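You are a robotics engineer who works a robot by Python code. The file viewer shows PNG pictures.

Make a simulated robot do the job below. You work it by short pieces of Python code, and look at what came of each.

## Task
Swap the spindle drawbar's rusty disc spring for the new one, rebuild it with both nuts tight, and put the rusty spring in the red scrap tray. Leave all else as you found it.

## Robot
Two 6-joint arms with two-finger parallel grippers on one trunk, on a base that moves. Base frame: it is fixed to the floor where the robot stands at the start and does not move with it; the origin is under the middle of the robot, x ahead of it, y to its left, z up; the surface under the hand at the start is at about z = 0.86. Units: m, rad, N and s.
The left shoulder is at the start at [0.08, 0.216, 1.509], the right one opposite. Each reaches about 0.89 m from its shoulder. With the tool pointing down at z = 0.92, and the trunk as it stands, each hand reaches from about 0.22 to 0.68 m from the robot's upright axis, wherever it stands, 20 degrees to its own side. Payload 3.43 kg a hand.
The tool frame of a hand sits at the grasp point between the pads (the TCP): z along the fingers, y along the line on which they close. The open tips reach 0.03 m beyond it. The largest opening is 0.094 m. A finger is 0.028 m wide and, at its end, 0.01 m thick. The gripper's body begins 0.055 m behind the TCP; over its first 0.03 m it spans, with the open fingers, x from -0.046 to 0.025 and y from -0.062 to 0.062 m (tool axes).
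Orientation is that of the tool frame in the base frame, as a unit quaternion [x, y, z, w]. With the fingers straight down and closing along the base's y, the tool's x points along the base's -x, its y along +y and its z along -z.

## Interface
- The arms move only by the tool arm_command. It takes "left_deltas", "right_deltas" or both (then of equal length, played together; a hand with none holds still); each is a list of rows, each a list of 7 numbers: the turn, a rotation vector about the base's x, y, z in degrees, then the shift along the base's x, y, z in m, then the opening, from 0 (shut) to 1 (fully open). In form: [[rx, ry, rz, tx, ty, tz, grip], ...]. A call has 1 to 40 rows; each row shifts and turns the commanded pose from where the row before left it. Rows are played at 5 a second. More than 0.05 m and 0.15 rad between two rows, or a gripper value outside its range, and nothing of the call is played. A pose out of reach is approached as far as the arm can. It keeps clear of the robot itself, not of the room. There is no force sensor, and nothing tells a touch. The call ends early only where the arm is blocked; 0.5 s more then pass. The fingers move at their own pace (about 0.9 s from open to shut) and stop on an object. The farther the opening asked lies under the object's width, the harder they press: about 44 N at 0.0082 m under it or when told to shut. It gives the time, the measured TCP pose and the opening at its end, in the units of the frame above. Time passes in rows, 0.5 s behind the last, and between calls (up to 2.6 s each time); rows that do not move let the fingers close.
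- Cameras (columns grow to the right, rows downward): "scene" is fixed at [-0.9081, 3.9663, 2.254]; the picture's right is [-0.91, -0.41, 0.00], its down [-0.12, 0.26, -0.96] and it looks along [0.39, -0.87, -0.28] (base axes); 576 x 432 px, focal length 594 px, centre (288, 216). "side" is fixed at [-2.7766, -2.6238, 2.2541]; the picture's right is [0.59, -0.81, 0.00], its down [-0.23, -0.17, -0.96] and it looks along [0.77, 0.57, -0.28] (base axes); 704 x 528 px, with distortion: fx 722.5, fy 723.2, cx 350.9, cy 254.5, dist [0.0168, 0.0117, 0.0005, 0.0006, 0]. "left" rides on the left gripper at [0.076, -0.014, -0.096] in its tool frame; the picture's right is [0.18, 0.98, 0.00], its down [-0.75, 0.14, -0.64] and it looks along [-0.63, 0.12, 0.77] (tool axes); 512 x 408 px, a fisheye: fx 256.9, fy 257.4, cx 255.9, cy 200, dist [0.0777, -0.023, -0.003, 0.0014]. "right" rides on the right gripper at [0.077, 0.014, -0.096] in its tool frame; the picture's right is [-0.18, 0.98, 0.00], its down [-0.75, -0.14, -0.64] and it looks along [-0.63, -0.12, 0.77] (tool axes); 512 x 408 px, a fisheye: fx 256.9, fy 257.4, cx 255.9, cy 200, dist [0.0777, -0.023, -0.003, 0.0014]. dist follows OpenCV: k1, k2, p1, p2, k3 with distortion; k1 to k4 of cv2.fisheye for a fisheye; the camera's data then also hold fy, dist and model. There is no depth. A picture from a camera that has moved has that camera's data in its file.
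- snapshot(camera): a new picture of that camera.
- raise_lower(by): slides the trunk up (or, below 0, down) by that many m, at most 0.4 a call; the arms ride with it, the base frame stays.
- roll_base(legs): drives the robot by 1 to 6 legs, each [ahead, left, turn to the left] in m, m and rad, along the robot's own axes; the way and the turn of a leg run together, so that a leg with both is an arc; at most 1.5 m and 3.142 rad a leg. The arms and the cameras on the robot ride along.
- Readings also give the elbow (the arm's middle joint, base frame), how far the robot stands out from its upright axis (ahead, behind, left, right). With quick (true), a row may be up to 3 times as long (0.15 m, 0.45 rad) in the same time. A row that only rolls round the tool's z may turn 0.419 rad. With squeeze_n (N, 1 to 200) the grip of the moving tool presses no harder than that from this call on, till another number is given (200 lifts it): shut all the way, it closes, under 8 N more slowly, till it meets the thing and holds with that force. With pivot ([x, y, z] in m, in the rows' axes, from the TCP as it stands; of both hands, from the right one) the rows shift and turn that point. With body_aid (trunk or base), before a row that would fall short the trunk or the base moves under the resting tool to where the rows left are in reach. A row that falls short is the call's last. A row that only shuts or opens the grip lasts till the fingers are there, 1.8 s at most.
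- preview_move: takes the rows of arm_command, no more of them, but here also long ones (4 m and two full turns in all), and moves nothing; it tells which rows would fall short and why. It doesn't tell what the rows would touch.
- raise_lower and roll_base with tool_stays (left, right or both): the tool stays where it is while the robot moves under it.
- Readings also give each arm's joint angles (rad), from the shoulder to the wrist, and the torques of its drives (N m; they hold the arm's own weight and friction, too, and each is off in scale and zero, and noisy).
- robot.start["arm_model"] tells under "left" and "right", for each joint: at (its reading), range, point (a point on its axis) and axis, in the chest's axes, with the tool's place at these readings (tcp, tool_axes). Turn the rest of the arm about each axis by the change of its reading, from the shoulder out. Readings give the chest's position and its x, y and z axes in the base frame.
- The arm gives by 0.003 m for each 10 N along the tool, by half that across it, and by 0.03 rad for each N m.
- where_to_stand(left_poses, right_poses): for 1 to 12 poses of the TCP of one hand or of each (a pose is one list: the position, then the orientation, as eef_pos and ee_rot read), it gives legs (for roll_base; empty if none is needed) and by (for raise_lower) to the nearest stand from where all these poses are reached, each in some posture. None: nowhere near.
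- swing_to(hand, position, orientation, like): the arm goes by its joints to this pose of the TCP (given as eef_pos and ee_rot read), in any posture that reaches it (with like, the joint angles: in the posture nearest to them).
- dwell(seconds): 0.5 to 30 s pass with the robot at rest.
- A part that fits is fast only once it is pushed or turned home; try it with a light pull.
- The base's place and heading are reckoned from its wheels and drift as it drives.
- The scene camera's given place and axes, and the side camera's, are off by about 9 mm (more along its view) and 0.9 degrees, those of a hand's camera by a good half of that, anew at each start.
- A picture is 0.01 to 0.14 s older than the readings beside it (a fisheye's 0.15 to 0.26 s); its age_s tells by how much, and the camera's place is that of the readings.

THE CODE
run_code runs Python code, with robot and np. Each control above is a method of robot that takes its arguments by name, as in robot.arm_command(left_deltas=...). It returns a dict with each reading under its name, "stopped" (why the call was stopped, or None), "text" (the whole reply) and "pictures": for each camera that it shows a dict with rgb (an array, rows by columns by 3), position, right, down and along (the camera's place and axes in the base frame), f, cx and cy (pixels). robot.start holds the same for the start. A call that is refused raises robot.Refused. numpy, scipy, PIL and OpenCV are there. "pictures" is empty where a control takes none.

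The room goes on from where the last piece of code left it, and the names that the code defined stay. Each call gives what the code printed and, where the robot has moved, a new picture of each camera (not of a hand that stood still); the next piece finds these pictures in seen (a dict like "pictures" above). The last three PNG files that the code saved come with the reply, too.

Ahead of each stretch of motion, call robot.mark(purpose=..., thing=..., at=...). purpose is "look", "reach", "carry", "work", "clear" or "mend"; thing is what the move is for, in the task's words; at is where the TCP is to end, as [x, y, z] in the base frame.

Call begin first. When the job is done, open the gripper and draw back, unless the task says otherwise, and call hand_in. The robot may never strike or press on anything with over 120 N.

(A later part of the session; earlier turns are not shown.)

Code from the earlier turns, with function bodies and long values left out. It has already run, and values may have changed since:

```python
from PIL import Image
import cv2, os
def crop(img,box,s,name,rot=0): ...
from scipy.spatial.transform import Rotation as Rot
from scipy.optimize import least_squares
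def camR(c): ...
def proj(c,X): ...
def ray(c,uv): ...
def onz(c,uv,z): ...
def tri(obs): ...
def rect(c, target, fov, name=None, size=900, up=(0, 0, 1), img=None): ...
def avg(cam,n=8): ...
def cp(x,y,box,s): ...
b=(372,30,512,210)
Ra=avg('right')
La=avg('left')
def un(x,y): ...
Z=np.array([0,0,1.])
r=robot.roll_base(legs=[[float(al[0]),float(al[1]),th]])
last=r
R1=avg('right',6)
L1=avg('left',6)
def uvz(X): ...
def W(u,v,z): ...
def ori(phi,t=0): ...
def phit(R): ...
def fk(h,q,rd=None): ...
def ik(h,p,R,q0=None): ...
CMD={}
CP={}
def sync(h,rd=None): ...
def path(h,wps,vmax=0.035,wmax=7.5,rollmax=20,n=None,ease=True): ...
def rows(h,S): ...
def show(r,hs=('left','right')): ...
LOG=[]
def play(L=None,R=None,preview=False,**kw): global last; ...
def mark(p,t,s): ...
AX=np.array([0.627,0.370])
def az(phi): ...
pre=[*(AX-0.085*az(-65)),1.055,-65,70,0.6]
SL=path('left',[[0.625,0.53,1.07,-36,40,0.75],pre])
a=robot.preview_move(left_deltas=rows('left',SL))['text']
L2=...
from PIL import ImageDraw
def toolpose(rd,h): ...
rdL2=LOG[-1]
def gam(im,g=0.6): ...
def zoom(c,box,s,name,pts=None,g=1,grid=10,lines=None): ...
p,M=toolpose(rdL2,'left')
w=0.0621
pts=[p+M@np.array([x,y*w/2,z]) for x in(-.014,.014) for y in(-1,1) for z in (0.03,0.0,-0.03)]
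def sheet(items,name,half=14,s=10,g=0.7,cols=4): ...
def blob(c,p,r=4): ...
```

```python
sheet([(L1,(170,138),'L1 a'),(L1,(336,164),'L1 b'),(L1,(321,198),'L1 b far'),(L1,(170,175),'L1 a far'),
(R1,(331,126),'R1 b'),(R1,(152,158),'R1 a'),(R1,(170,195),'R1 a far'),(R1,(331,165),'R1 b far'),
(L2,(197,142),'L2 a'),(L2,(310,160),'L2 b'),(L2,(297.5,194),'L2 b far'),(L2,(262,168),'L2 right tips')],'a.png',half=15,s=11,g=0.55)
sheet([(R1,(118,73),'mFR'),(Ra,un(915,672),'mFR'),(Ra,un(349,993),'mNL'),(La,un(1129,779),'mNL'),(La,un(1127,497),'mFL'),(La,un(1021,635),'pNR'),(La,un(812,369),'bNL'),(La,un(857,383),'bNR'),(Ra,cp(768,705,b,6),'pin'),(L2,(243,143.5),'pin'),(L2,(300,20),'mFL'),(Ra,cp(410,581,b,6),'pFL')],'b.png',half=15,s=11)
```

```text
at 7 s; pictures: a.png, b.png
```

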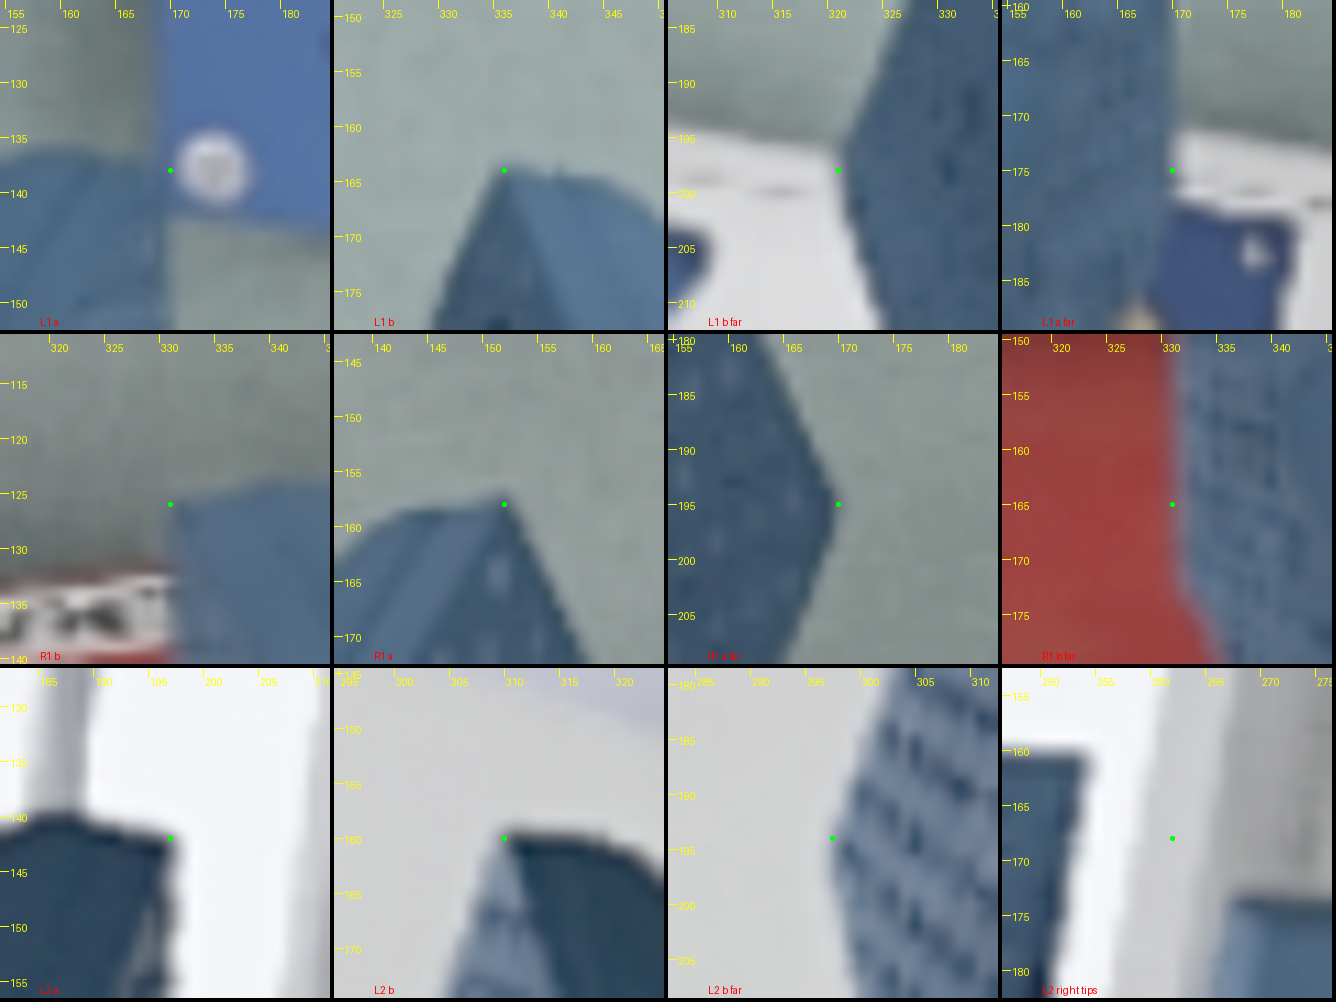

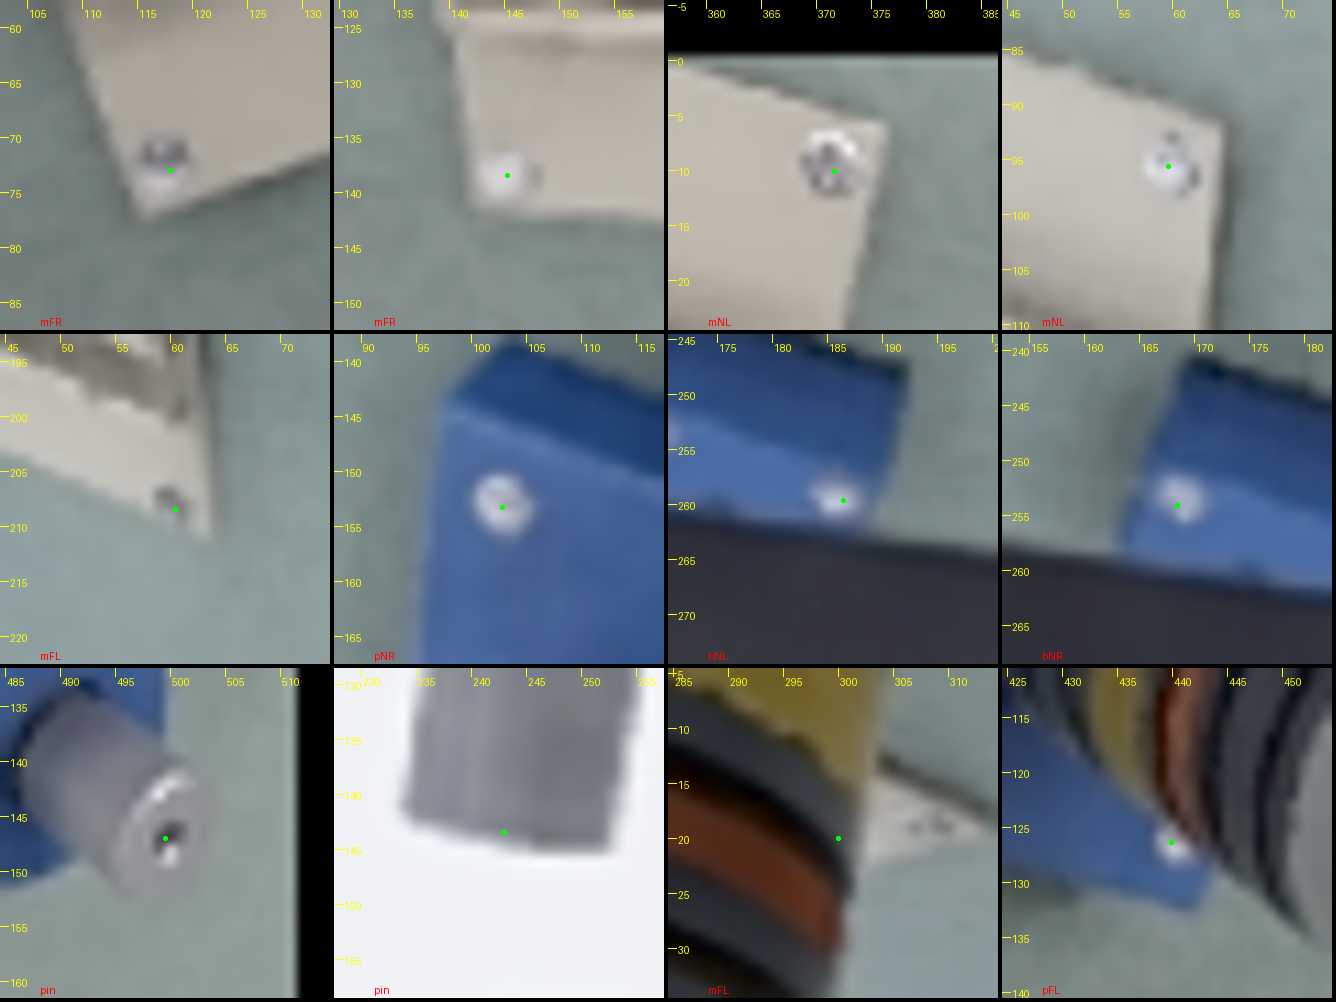

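```python
VIEWS={};OBS=[];FOBS=[]
def addview(n,c,h,old=False): VIEWS[n]=dict(c=c,h=h,old=old)
def addobs(n,sig=0.5,**k):
    for a,p in k.items(): OBS.append((n,a,np.array(p,float),sig))
addview('R0',Ra,'right',True);addview('L0',La,'left',True);addview('R1',R1,'right');addview('L1',L1,'left');addview('L2',L2,'left')
B=lambda c,p,r=4: blob(c,p,r)
addobs('R0',bNR=cp(450,845,b,6),bNL=cp(520,855,b,6),bFR=cp(402,931,b,6),bFL=cp(471,940,b,6),bH=cp(460,890,b,6),
  pNR=B(Ra,cp(287,205,b,6)),pNL=B(Ra,cp(528,298,b,6)),pFR=B(Ra,cp(177,516,b,6)),pFL=(440.3,126.3),mNL=(371.3,9.3),mFR=(145.3,138.4),pin=(499.6,146.6))
addobs('L0',bNL=(185.7,259.6),bNR=(168.7,253.4),pNR=(102.8,152.9),mNL=(59.8,95.6),mFL=(60,208))
addobs('L1',bNR=(174.3,112.6),bNL=(202,116),bFR=(173.8,137.6),bFL=(200.3,141),bH=(187.7,126.7),pFR=(65.8,42.5),pFL=(127.9,41.2),mFL=(34.2,107),cBL=(177.5,182.4))
addobs('L1',0.8,cCor=(99.3,160.8),tBL=(30.5,187.3),tTL=(26,194.7),tBR=(59.6,193.2))
addobs('R1',bNR=(480.3,20.7),bNL=(495,23.4),bFR=(478.9,41.9),bFL=(493.1,43.9),bH=(486.8,32.5),mFL=(333.6,24.7),mFR=(117.3,72.2),cC=(467.8,94.8),cBR=(453.6,85.5),cBL=(471.1,86),cTR=(464,104.8),cTL=(481.7,105))
addobs('R1',0.8,cCor=(403.5,77.5),tBR=(299.8,136.5),tTR=(301.8,142.5))
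addobs('L2',bNR=(471.7,10),bFR=(482.3,28.4),bH=(495.6,19.7),cC=(484.4,68.1),cBR=(468.8,49.4),cBL=(500.6,53.6),cTR=(468.9,81.6),cTL=(499.4,87.6),mFL=(308.3,18.8),pin=(243.1,143.9))
addobs('L2',0.8,cCor=(404.5,35),tBL=(377,55.7),tTL=(375.3,66.9),tBR=(346.9,55.9),tTR=(345.8,66.2))
# fix label naming in L1 (right of picture is +v)
OBS=[o for o in OBS if not(o[0]=='L1' and o[1][0]=='t')]
addobs('L1',0.8,tBR=(30.5,187.3),tTR=(26,194.7),tBL=(59.6,193.2))
FOBS=[('left',1,-1,.0942,(169.2,137.3),.5),('left',1,1,.0942,(335.7,163.2),.5),('left',-1,1,.0942,(321,197.5),.8),
('left',1,-1,.0621,(197.6,142.2),.5),('left',1,1,.0621,(310,159.2),.5),('left',-1,1,.0621,(297.3,194.5),.8),
('right',1,1,.0941,(330.8,125.6),.5),('right',1,-1,.0941,(152.2,156.7),.5),('right',-1,-1,.0941,(170,195),.8)]
NOM={}
for h,c,rd in (('left',La,robot.start),('right',Ra,robot.start)):
    p,M=toolpose(rd,h);NOM[h]=dict(c,position=M.T@(c['position']-p),right=M.T@c['right'],down=M.T@c['down'],along=M.T@c['along']);print(h,NOM[h]['position'],camR(NOM[h]))
def corr(c,x,e=None,old=None):
    Rm=camR(c);u_,_,vt=np.linalg.svd(Rm);Rm=u_@vt;pos=np.array(c['position'])+Rm.T@x[:3];Rm=Rot.from_rotvec(x[3:6]).as_matrix()@Rm
    if e is not None: pos=pos+e[:3];Rm=Rm@Rot.from_rotvec(e[3:]).as_matrix().T
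    if old is not None: Q=Rot.from_euler('z',old[2]).as_matrix();pos=Q@pos+np.r_[old[:2],0];Rm=Rm@Q.T
    return dict(c,position=pos,right=Rm[0],down=Rm[1],along=Rm[2])
CAL={'left':np.zeros(6),'right':np.zeros(6)};PTS={};VC={}
def BA(verbose=True):
    names=sorted({o[1] for o in OBS});names=[n for n in names if sum(o[1]==n for o in OBS)>1];vn=list(VIEWS)
    X0=[PTS[n] if n in PTS else tri([(VIEWS[o[0]]['c'],o[2]) for o in OBS if o[1]==n])[0] for n in names]
    x0=np.r_[CAL['left'],CAL['right'],0,0,0,0.012,0.03,0,np.zeros(6*len(vn)),np.ravel(X0)]
    by={v:[o for o in OBS if o[0]==v and o[1] in names] for v in vn}
    def f(x,out=False):
        cal={'left':x[:6],'right':x[6:12]};old=x[12:15];xf,zf,dw=x[15:18];E=x[18:18+6*len(vn)].reshape(-1,6);Pt=dict(zip(names,x[18+6*len(vn):].reshape(-1,3)))
        r=[];
        for i,v in enumerate(vn):
            w=VIEWS[v];c=corr(w['c'],cal[w['h']],E[i],old if w['old'] else None)
            if out: VC[v]=c
            if not by[v]: continue
            e=proj(c,[Pt[o[1]] for o in by[v]])-np.array([o[2] for o in by[v]]);r.append((e/np.array([o[3] for o in by[v]])[:,None]).ravel())
            if out and verbose: print(v,'rms',np.round(np.sqrt((e**2).mean()),2),'pose',np.round(E[i]*1000,1),[(o[1],np.round(k,1)) for o,k in zip(by[v],e) if np.abs(k).max()>1])
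        cn={h:corr(NOM[h],cal[h]) for h in cal}
        for h,sx,sy,w,p,sg in FOBS:
            e=proj(cn[h],[sx*xf,sy*(w+dw)/2,zf])[0]-p;r.append(e/sg)
            if out and verbose and np.abs(e).max()>0.8: print('finger',h,sx,sy,w,np.round(e,1))
        sg=np.r_[[.004]*3,[.008]*3]
        r+=[x[:6]/sg,x[6:12]/sg,old/.01,[(xf-.012)/.003,(zf-.03)/.002,dw/.001],(E/np.r_[[.0005]*3,[.0015]*3]).ravel()]
        if out: CAL.update(cal);PTS.update(Pt);CAL['f']=(xf,zf,dw);CAL['old']=old
        return np.concatenate(r)
    s=least_squares(f,x0,x_scale=0.001,loss='soft_l1',f_scale=2);f(s.x,True)
    C=np.linalg.inv(s.jac.T@s.jac);sd=np.sqrt(np.diag(C))
    print('cost',s.cost,{k:np.round(np.array(v)*1000,1) for k,v in CAL.items()},'sd',np.round(sd[:18]*1000,1))
    if verbose:
        for i,n in enumerate(names): print(n,uvz(PTS[n]),np.round(1000*sd[18+6*len(vn)+3*i:][:3],1))
BA()
```

```text
left [ 0.0748 -0.014  -0.096 ] [[ 0.1843  0.9829  0.0012]
 [-0.7541  0.1421 -0.641 ]
 [-0.6303  0.1174  0.7674]]
right [ 0.0756  0.0121 -0.096 ] [[-0.1813  0.9835 -0.0007]
 [-0.7562 -0.14   -0.6392]
 [-0.6287 -0.1154  0.769 ]]
R0 rms 0.18 pose [-0.  -0.1 -0.1 -0.2 -0.1 -0.2] []
L0 rms 0.18 pose [ 0.   0.   0.1 -0.2 -0.4  0.3] []
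R1 rms 0.17 pose [-0.2 -0.   0.   0.   0.3  0.3] []
L1 rms 0.16 pose [-0.1 -0.2 -0.1 -0.2  0.3 -0. ] []
L2 rms 0.15 pose [0.2 0.2 0.1 0.  0.  0.6] []
finger left 1 -1 0.0621 [ 0.2 -1. ]
cost 15.33924930588851 {'left': array([ 2.5, -3.2, -4.9,  0.9, -2.1, -7. ]), 'right': array([ 8.4,  0.5,  7.6, -2. , -3.1, -0.5]), 'f': array([13.3, 27.4,  1.4]), 'old': array([-1.6, -0.5, -2.2])} sd [0.6 1.  0.8 3.  3.5 1.7 0.5 1.  1.  3.1 3.  1.9 1.4 3.6 4.1 0.2 1.6 0.7]
bFL [0.7825 0.506  0.883 ] [1.3 1.  1.7]
bFR [0.782  0.4715 0.8835] [1.2 0.9 1.4]
bH [0.7649 0.4889 0.8824] [1.2 0.9 1.4]
bNL [0.7478 0.5061 0.8839] [1.2 0.9 1.6]
bNR [0.7476 0.4717 0.8837] [1.1 0.9 1.4]
cBL [0.8594 0.4738 0.8749] [1.6 1.1 1.6]
cBR [0.8577 0.4333 0.8751] [1.5 1.1 1.6]
cC [0.8682 0.4531 0.8927] [1.6 1.1 1.6]
cCor [0.846  0.343  0.8625] [1.5 1.3 1.9]
cTL [0.8794 0.473  0.91  ] [1.7 1.1 1.6]
cTR [0.8778 0.4324 0.9101] [1.5 1.1 1.6]
mFL [0.7606 0.2355 0.8614] [1.  1.  1.6]
mFR [ 0.7564 -0.0831  0.8641] [1.4 3.2 5.2]
mNL [0.5229 0.2381 0.8635] [1.2 1.5 1.6]
pFL [0.6666 0.412  0.8784] [1.  0.9 1.6]
pFR [0.6656 0.3257 0.879 ] [1.  1.  1.5]
pNR [0.5788 0.3268 0.879 ] [1.2 1.3 1.5]
pin [0.6224 0.3678 1.0389] [0.7 1.7 1.2]
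tBL [0.9268 0.2389 0.8637] [3.3 4.9 3.4]
tBR [0.923  0.1679 0.8648] [1.9 1.7 2.6]
tTR [0.9244 0.1687 0.8849] [1.9 1.6 2.5]
at 7 s; pictures: none, as the robot has not moved
```

```python
for rd,nm in ((robot.start,'start'),(r,'roll'),(last,'last')):
  for h in ('left','right'):
    if h in rd['pictures']:
        c=rd['pictures'][h];p,M=toolpose(rd,h);print(nm,h,M.T@(c['position']-p),c['position'],c['along']@M)
for n,c in (('Ra',Ra),('La',La),('R1',R1),('L1',L1),('L2',L2)): print(n,c['position'],c['along'])
s=robot.snapshot(camera='right');print(s.keys());c=s['pictures']['right'];p,M=toolpose(last,'right');print(M.T@(c['position']-p))
for h in ('left','right'):
    p,M=fk(h,last[h+'_joint angles']);print(h,p-np.array(last[h+'_eef_pos']))
```

```text
start left [ 0.0748 -0.014  -0.096 ] [0.4577 0.3369 1.1739] [-0.6303  0.1174  0.7674]
start right [ 0.0756  0.0121 -0.096 ] [ 0.5558 -0.0828  1.2461] [-0.6287 -0.1154  0.769 ]
Ra [ 0.5558 -0.0828  1.2461] [ 0.6315 -0.1167 -0.7665]
La [0.4577 0.3369 1.1739] [ 0.6303  0.1189 -0.7672]
R1 [ 0.7326 -0.0814  1.2455] [ 0.5709 -0.297  -0.7654]
L1 [0.7599 0.3498 1.1743] [ 0.637  -0.0698 -0.7677]
L2 [0.6595 0.3752 1.0166] [ 0.2616 -0.9064  0.3314]
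dict_keys(['stopped', 'text', 'taken', 'pictures'])
[ 0.0756  0.0128 -0.0952]
left [-0.0004 -0.0001  0.0001]
right [-0.0009  0.0001  0.0009]
at 7 s; pictures: none, as the robot has not moved
```

```python
NOM['left']['position']=np.array([0.076,-0.0138,-0.096]);NOM['right']['position']=np.array([0.0767,0.0137,-0.096])
BA(False)
print({k:uvz(PTS[k]) for k in ('pin','bH')})
pc=(PTS['pFL']+PTS['pNR'])/2;print('plate centre',uvz(pc))
AX=uvz(PTS['pin'])[:2]
def ortho(c,ax,name,z0=0.93,z1=1.05,hw=0.035,ppm=10000,g=0.7,rad=0.0,save=True):
    # picture on the vertical plane (or cylinder of radius rad) through the axis, facing the camera
    A=W(*ax,0);d=A-np.array(c['position']);d[2]=0;d/=np.linalg.norm(d);s=np.cross(d,Z)
    xs=np.arange(-hw,hw,1/ppm);zs=np.arange(z1,z0,-1/ppm);X,Zz=np.meshgrid(xs,zs)
    dep=np.sqrt(np.maximum(rad**2-X.ravel()**2,0))
    Pw=A+X.ravel()[:,None]*s+Zz.ravel()[:,None]*Z-dep[:,None]*d
    uv=proj(c,Pw).astype(np.float32).reshape(*X.shape,2)
    im=Image.fromarray(cv2.remap(gam(c['rgb'],g),uv[...,0],uv[...,1],cv2.INTER_CUBIC));dr=ImageDraw.Draw(im)
    for z in np.arange(np.ceil(z0*1000),z1*1000):
        y=(z1-z/1000)*ppm;dr.line([0,y,14 if z%5==0 else 6,y],fill='red')
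        if z%5==0: dr.text((16,y-5),'%d'%z,fill='red')
    for x in np.arange(-round(hw*1000),hw*1000):
        xx=(x/1000+hw)*ppm;dr.line([xx,0,xx,14 if x%5==0 else 6],fill='red')
        if x%5==0: dr.text((xx-6,15),'%d'%x,fill='red')
    if name: im.save(name)
    return im
def side(ims,name):
    S=Image.new('RGB',(sum(i.width for i in ims),max(i.height for i in ims)));x=0
    for i in ims: S.paste(i,(x,0));x+=i.width
    S.save(name)
side([ortho(VC['L2'],AX,None),ortho(VC['L2'],AX,None,rad=0.025)],'a.png')
```

```text
cost 15.328923074711074 {'left': array([ 2.3, -2.4, -4.7,  1. , -1.1, -7.1]), 'right': array([ 6.9,  1.4,  8.1, -2.2, -4.7, -1.4]), 'f': array([13.4, 27.7,  1.8]), 'old': array([-2.1, -0.3, -2.3])} sd [0.6 1.  0.8 3.  3.5 1.7 0.5 1.  1.  3.1 3.  1.9 1.4 3.6 4.1 0.2 1.6 0.7]
{'pin': array([0.6229, 0.3663, 1.0398]), 'bH': array([0.7656, 0.4885, 0.8829])}
plate centre [0.6233 0.3689 0.8789]
at 7 s; pictures: a.png
```

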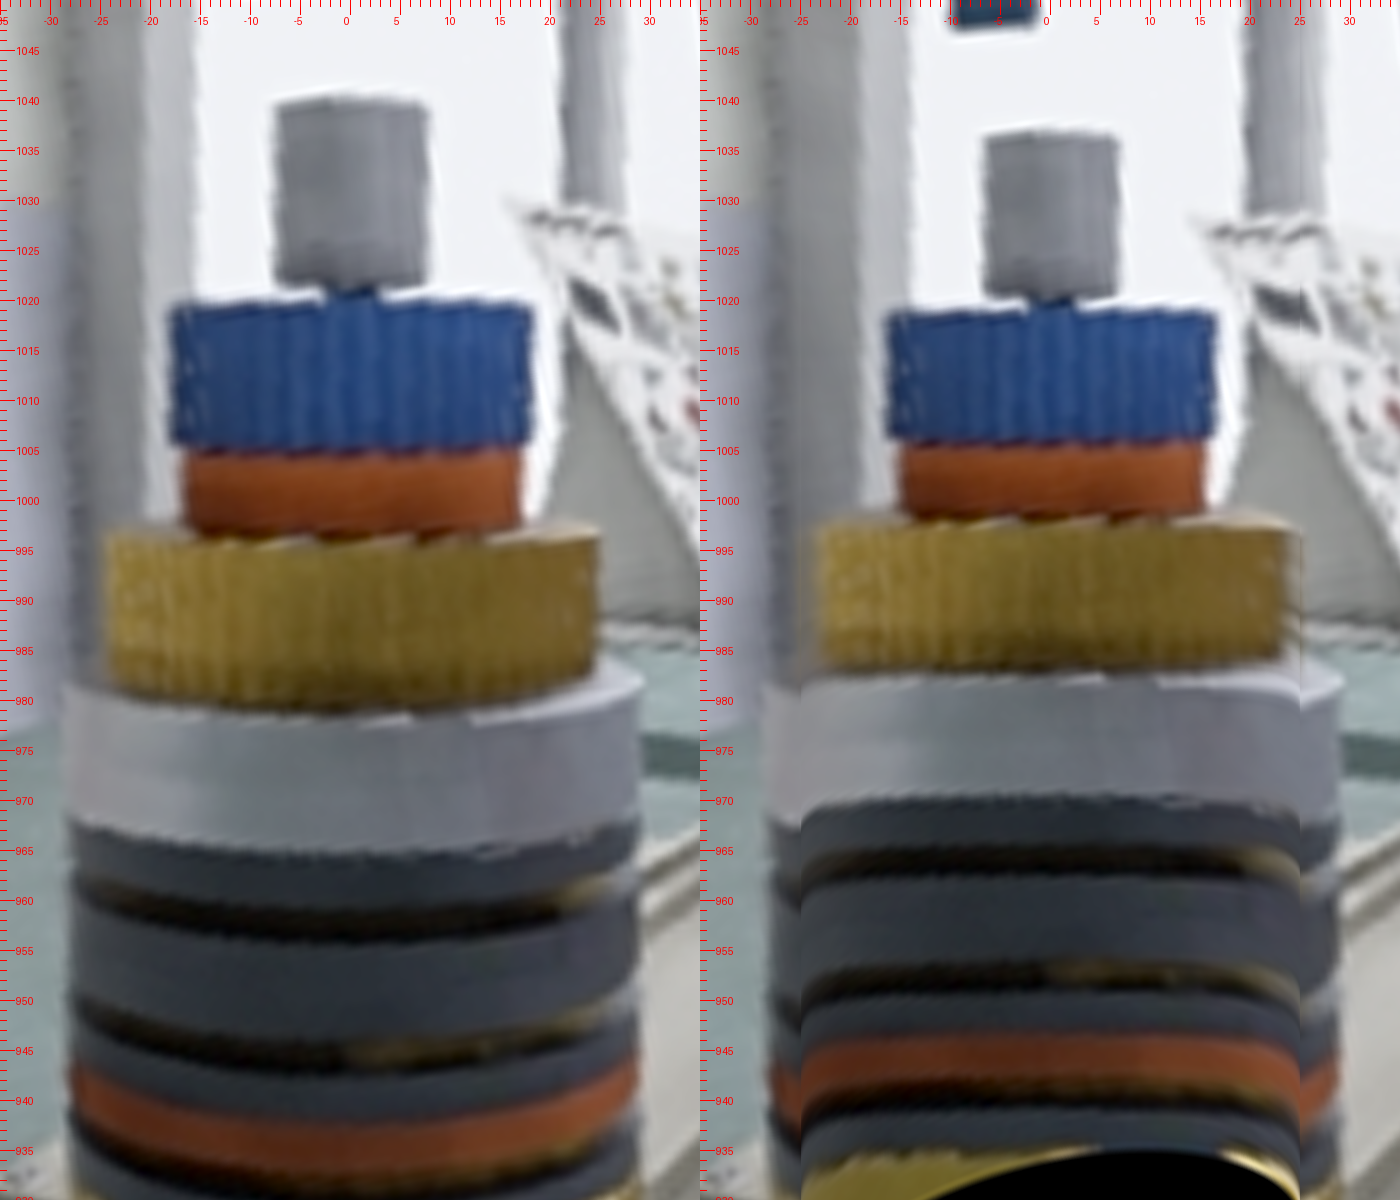

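```python
def camtool(c,h):
    Rm=camR(c);Rn=camR(NOM[h]);u_,_,vt=np.linalg.svd(Rm.T@Rn);M=u_@vt
    return np.array(c['position'])-M@NOM[h]['position'],M
def resync(h,c=None,rot=False):
    c=c or robot.snapshot(camera=h)['pictures'][h];p,M=camtool(c,h)
    print(h,'resync mm',np.round(1000*(uvz(p)-CMD[h][:3]),1),'rot',np.round(phit(Rot.from_matrix(M)),2))
    CMD[h][:3]=uvz(p);CP[h]=(p,CP[h][1])
def cal(c,h): return corr(c,CAL[h])
resync('left');resync('right')
AX=np.array([0.6224,0.3678])
G_pin=[*(AX-0.012*az(-65)),1.0445,-65,70,0.36]
SL=path('left',[G_pin],vmax=0.012)
wait=[0.69,0.20,1.085,25,0,0.75]
SR=path('right',[wait],n=len(SL))
play(L=SL,R=SR,preview=True)
mark('reach','pin on top of the drawbar',G_pin)
play(L=SL,R=SR)
L3=avg('left',4);R3=avg('right',4);resync('left',L3);resync('right',R3)
c=cal(L3,'left')
zoom(L3,(170,90,340,260),7,'a.png',proj(c,[W(*AX,1.04),W(*AX,1.022)]),g=0.6)
crop(R3['rgb'],(0,0,512,408),2.5,'b.png')
```

```text
left resync mm [-0.7 -1.8  0.4] rot [-64.85  70.11  -0.07]
right resync mm [ 0.5 -1.4 -1. ] rot [-0.71  0.37 -0.01]
7 rows right hand would fall short: row 2 (row 2: joint 5 at its end (1 is at the shoulder); short by 0.011 m and 0.035 rad; another posture of the arm reaches the last pose; with body_aid the robot looks for a place from which the rows are in reach)
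left uvz [0.5959 0.4278 1.0528] err mm [-21.4  49.2   8.3] phi,t,roll [-65.   69.9  -0. ] w 0.051 
   q [0.599, -0.11, 0.0, 1.728, 1.223, -1.73, -1.578] tq [-0.15, 6.86, 0.24, 5.82, 1.12, -0.03, -0.05]
right uvz [0.7896 0.1205 1.1418] err mm [ 99.6 -79.5  56.8] phi,t,roll [2.1 0.1 0. ] w 0.0881 
   q [-0.236, 0.663, 0.0, 1.351, 0.0, -2.011, 0.192] tq [-0.16, 18.6, -1.37, 7.3, 0.0, 0.02, -0.2]
t 7.8 stopped None chest [0.2224, 0.1559, 1.5079]
left resync mm [-20.   50.4   7.4] rot [-64.81  69.9    0.05]
right resync mm [101.1 -78.8  58. ] rot [ 1.96  0.32 -0.1 ]
at 8 s; pictures: scene, right, left, side, a.png, b.png
```

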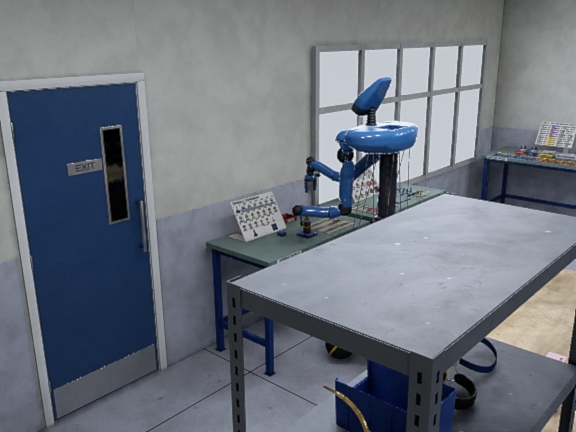

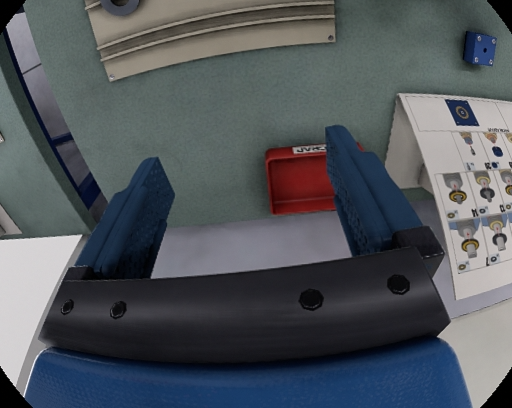

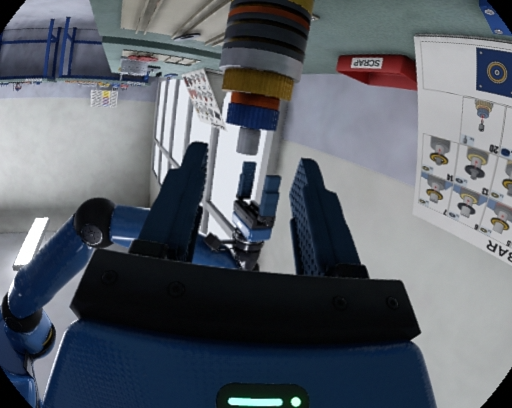

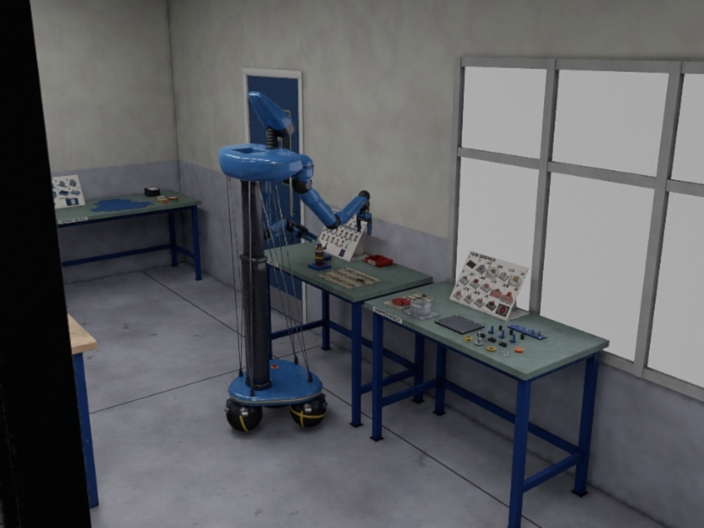

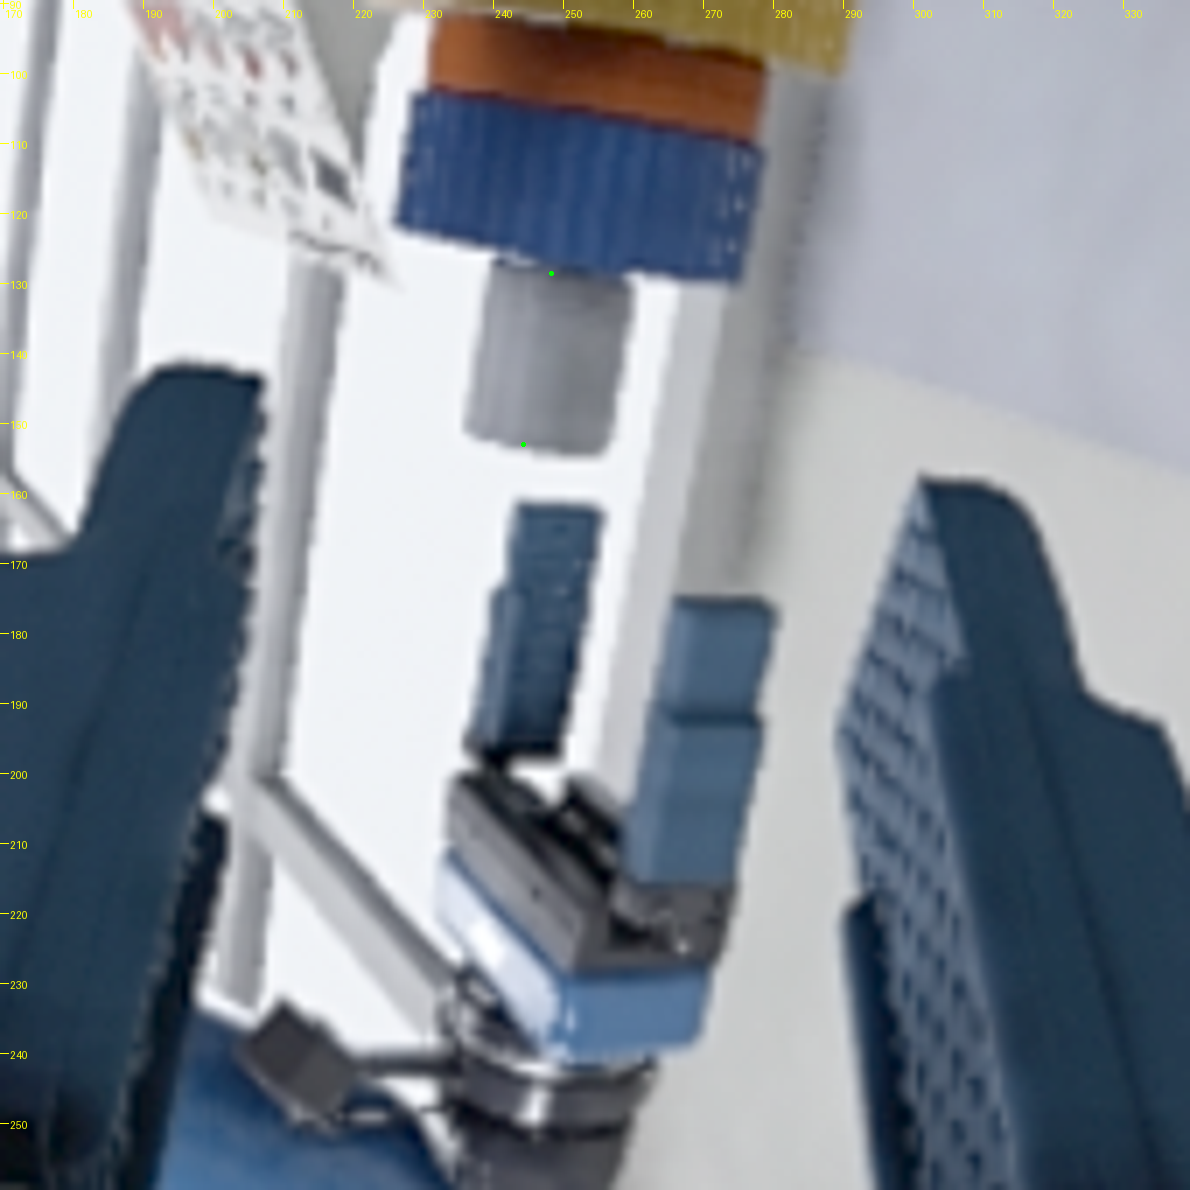

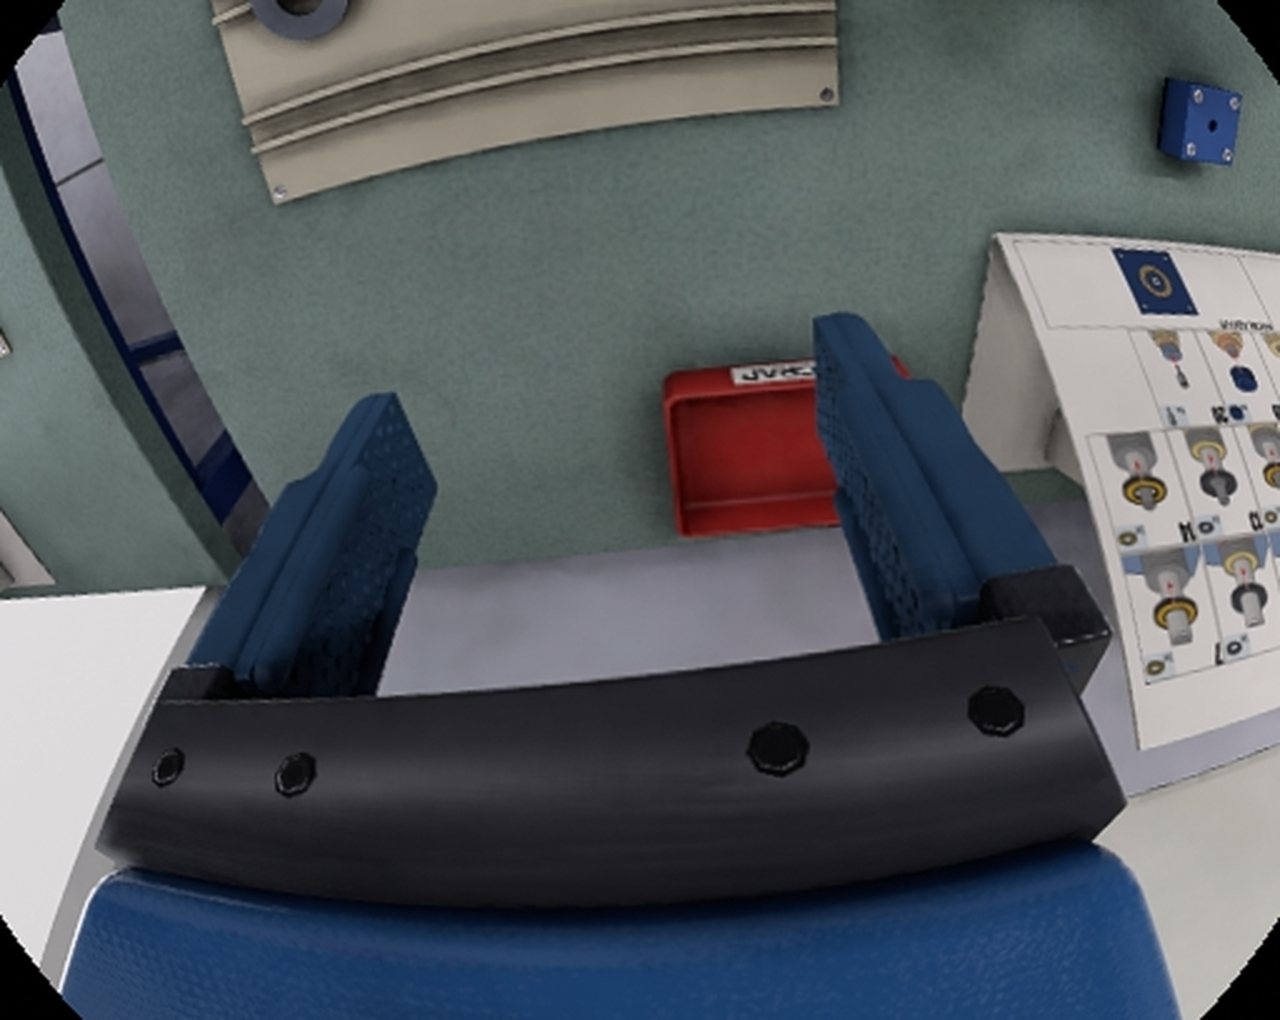

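```python
_play=play
def play(L=None,R=None,preview=False,check=True,**kw):
    if preview: return _play(L,R,True)
    if check:
        D={h:np.array(S) for h,S in (('left',L),('right',R)) if S is not None};N=max(len(S) for S in D.values())
        a={h+'_deltas':rows(h,np.vstack([S]+[S[-1:]]*(N-len(S)))) for h,S in D.items()}
        t=robot.preview_move(**a)['text']
        if 'every row is in reach' not in t: raise RuntimeError(t)
    return _play(L,R,False,**kw)
for h,c in (('left',L3),('right',R3)):
    sync(h);p,M=camtool(c,h);p=(p+CP[h][0])/2;CP[h]=(p,CP[h][1]);CMD[h][:3]=uvz(p)
CMD['left'][5]=0.5;CMD['right'][5]=0.93
print(CMD)
# pin as seen from this view, tied to the tool
c=cal(L3,'left');X=onz(c,(246.5,153.2),1.04)
d=ray(c,(246.4,153.2));t=((W(*AX,0)-c['position'])[:2]@d[:2])/(d[:2]@d[:2]);X=c['position']+t*d
p,M=camtool(L3,'left');Xt=M.T@(X-p);print('pin in tool',Xt,uvz(X))
Xw=CP['left'][0]+CP['left'][1].as_matrix()@Xt;print('pin in command frame',uvz(Xw))
G_pin=[*(uvz(Xw)[:2]-0.012*az(-65)),uvz(Xw)[2]+0.0045,-65,70,0.36]
SL=path('left',[G_pin],vmax=0.009)
wait=[0.69,0.20,1.07,25,0,0.75]
SR=path('right',[[0.765,0.135,1.105,6,0,0.9],wait],n=len(SL))
mark('reach','pin on top of the drawbar',G_pin)
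play(L=SL,R=SR)
L4=avg('left',4);R4=avg('right',4)
for h,c in (('left',L4),('right',R4)): print(h,'cam-based err',1000*(uvz(camtool(c,h)[0])-CMD[h][:3]))
c=cal(L4,'left')
zoom(L4,(170,110,340,280),7,'a.png',proj(c,[W(*AX,1.04),W(*AX,1.022)]),g=0.6)
crop(R4['rgb'],(0,0,512,408),2.5,'b.png')
```

```text
{'left': array([  0.5966,   0.4284,   1.0523, -64.9848,  69.9494,   0.5   ]), 'right': array([0.7903, 0.1208, 1.1424, 2.0784, 0.1138, 0.93  ])}
pin in tool [-0.0114 -0.0019  0.0661] [0.6237 0.3685 1.0398]
pin in command frame [0.6228 0.3678 1.0404]
left uvz [0.6194 0.3807 1.0468] err mm [1.7 2.  1.9] phi,t,roll [-65.   70.   -0.1] w 0.0334 
   q [0.428, -0.119, 0.0, 1.719, 1.218, -1.564, -1.536] tq [-0.56, 6.9, 0.42, 5.87, 1.15, -0.01, -0.03]
right uvz [0.6893 0.201  1.07  ] err mm [-0.7  1.   0. ] phi,t,roll [25.4  0.1 -0.1] w 0.07 
   q [-0.443, 0.405, 0.0, 1.55, -0.002, -1.953, -0.007] tq [-0.44, 15.69, -1.39, 6.97, 0.03, -0.03, -0.23]
t 10.2 stopped None chest [0.2221, 0.1564, 1.5079]
left cam-based err [0.3051 0.5999 0.6524]
right cam-based err [-0.0015  0.67    0.7002]
at 10 s; pictures: scene, right, left, side, a.png, b.png
```

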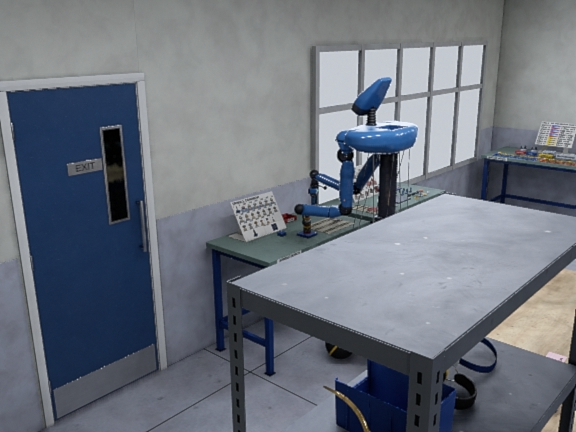

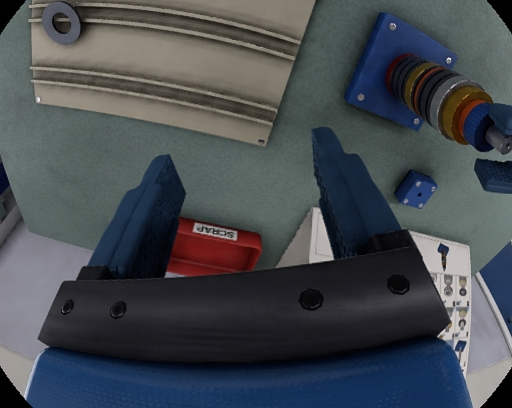

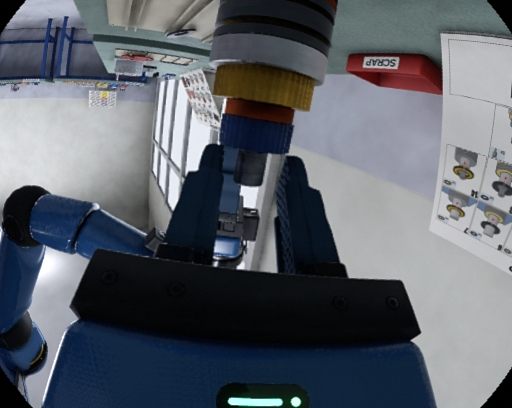

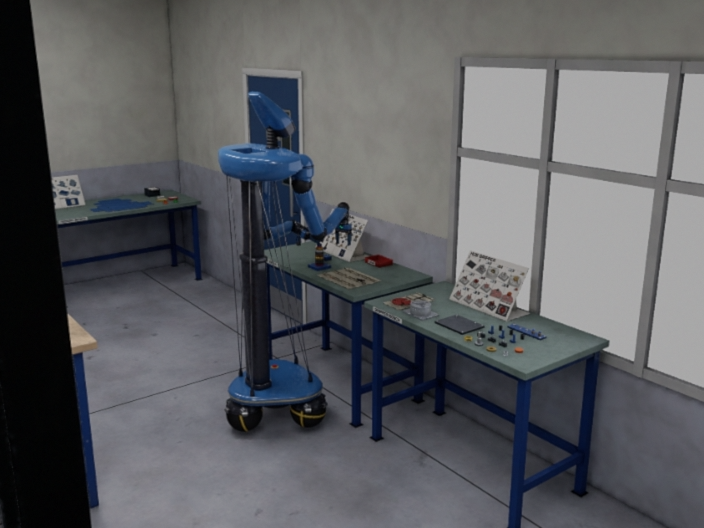

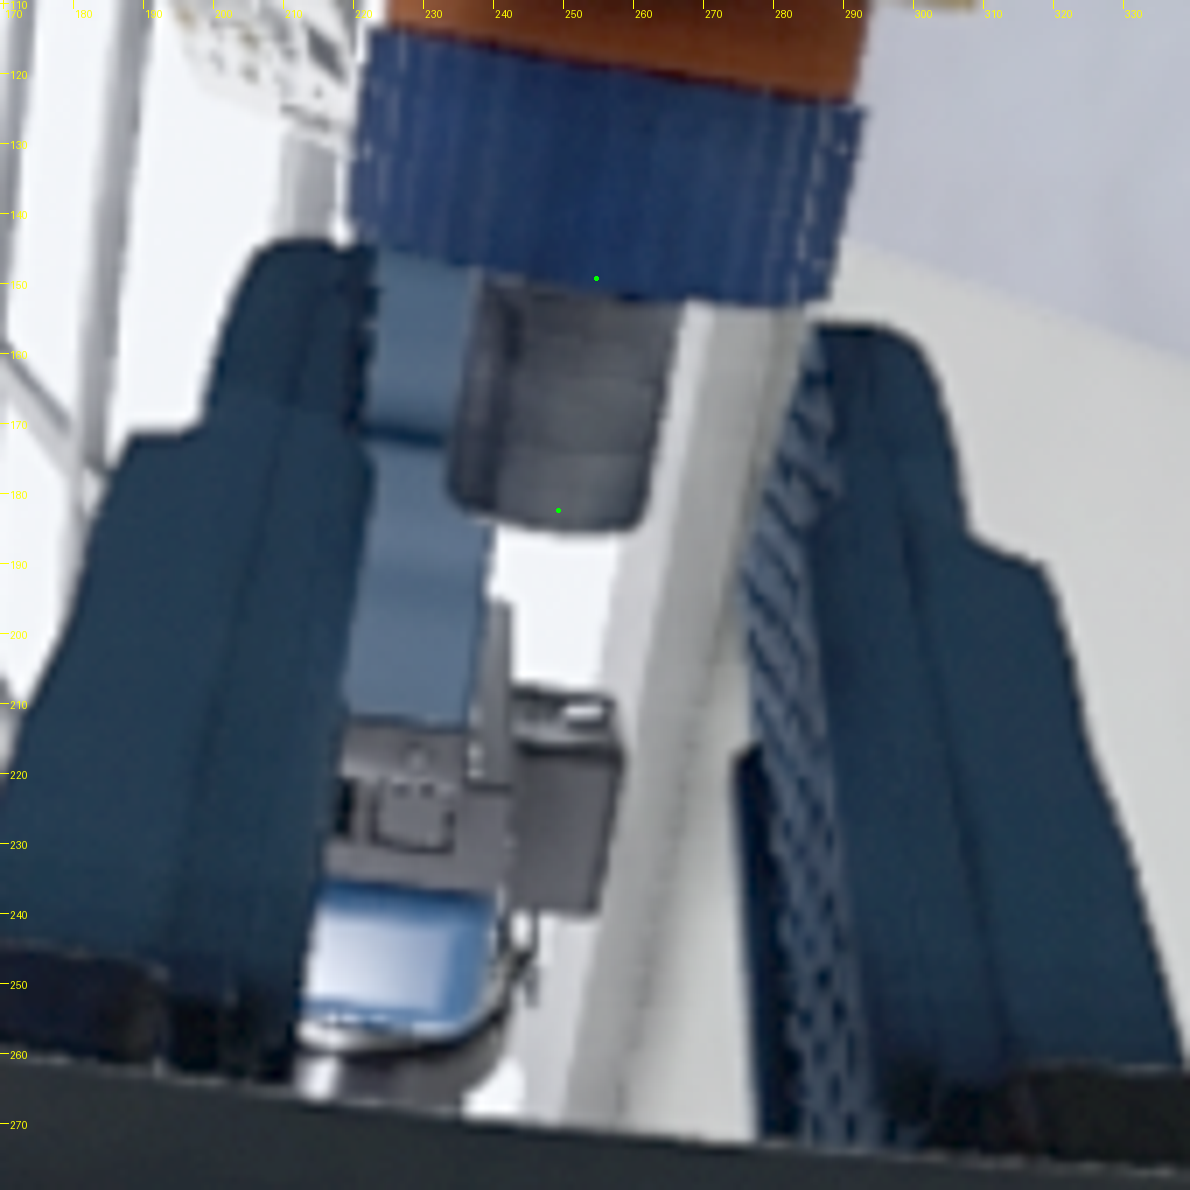

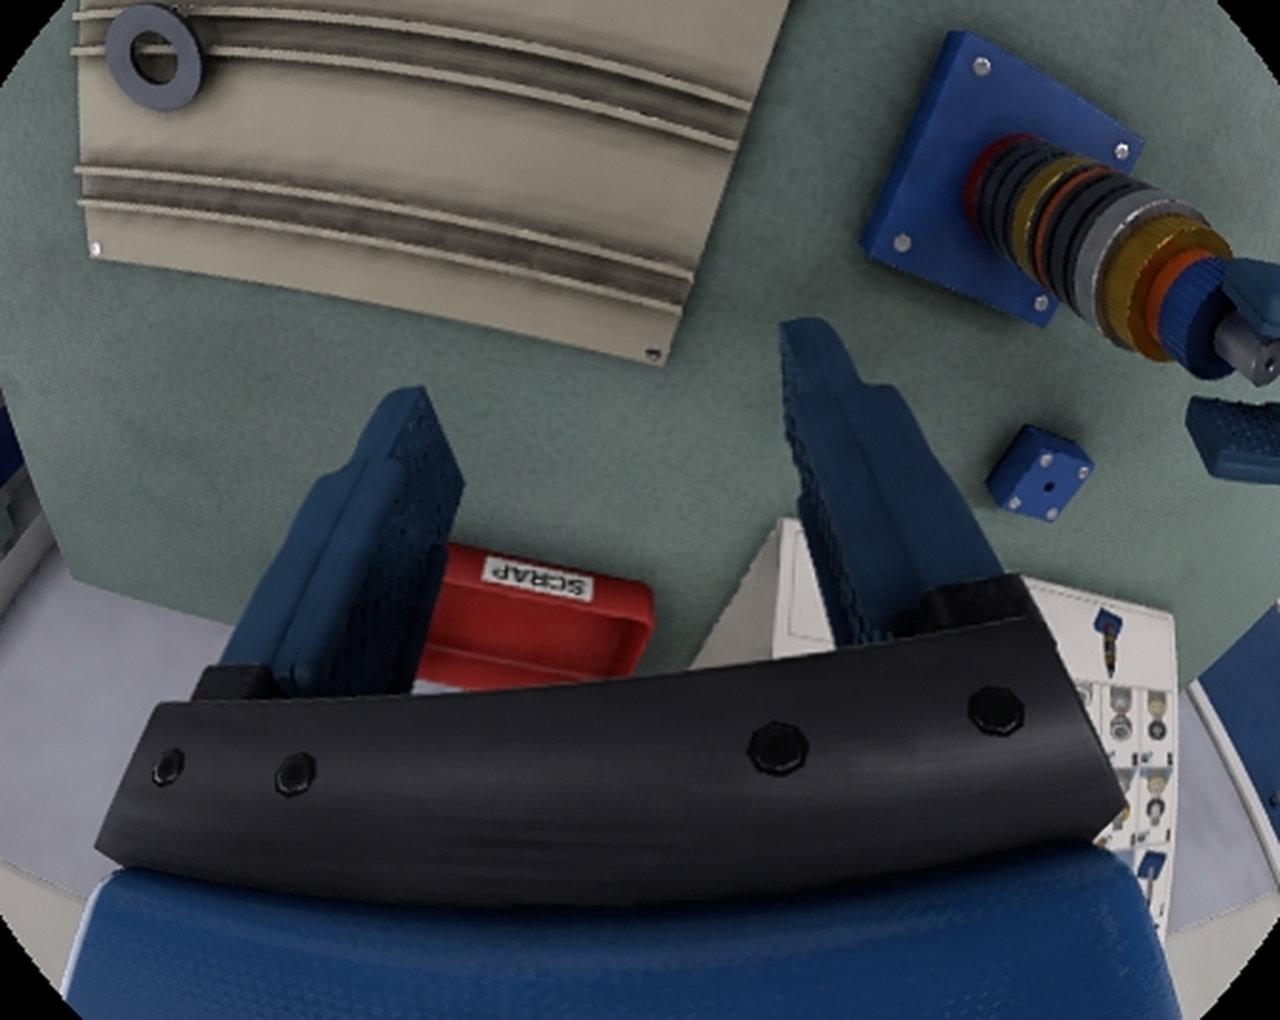

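```python
def autoobs(n,c,h,names,half=14):
    cc=cal(c,h);items=[]
    for a in names:
        p=proj(cc,PTS[a])[0]
        if 3<p[0]<508 and 3<p[1]<404: items.append((c,p,a))
    return items
q=lambda x,y: cp(x,y,(0,0),2.5)
addview('R4',R4,'right');addview('L3',L3,'left');addview('L4',L4,'left')
o=dict(pNR=B(R4,q(981,67)),pNL=B(R4,q(1122,150)),pFR=B(R4,q(902,243)),pFL=B(R4,q(1041,302),3),bNR=B(R4,q(1046,460),3),bNL=B(R4,q(1083,472),3),bFR=B(R4,q(1015,502),3),bFL=B(R4,q(1052,513),3),bH=q(1049,487),mFL=q(653,356),mFR=q(96,248),pin=q(1270,362),tBL=q(594,577),tTL=q(590,600),tBR=q(486,558),tTR=q(482,580))
sheet([(R4,p,a) for a,p in o.items()],'a.png',half=10,s=12,cols=5)
sheet(autoobs('L3',L3,'left',['cC','cBR','cTR','cCor','tBL','tTL','tBR','tTR','bNR','bFR','mFL'])+autoobs('L4',L4,'left',['cCor','tBL','tTL','tBR','tTR','cBR','cTR']),'b.png',half=10,s=12,cols=5)
```

```text
Traceback (most recent call last):
  File "code17", line 12, in <module>
    sheet(autoobs('L3',L3,'left',['cC','cBR','cTR','cCor','tBL','tTL','tBR','tTR','bNR','bFR','mFL'])+autoobs('L4',L4,'left',['cCor','tBL','tTL','tBR','tTR','cBR','cTR']),'b.png',half=10,s=12,cols=5)
          ~~~~~~~^^^^^^^^^^^^^^^^^^^^^^^^^^^^^^^^^^^^^^^^^^^^^^^^^^^^^^^^^^^^^^^^^^^^^^^^^^^^^^^^^^^^
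  File "code17", line 5, in autoobs
    p=proj(cc,PTS[a])[0]
              ~~~^^^
KeyError: 'tTL'
at 10 s; pictures: a.png
```

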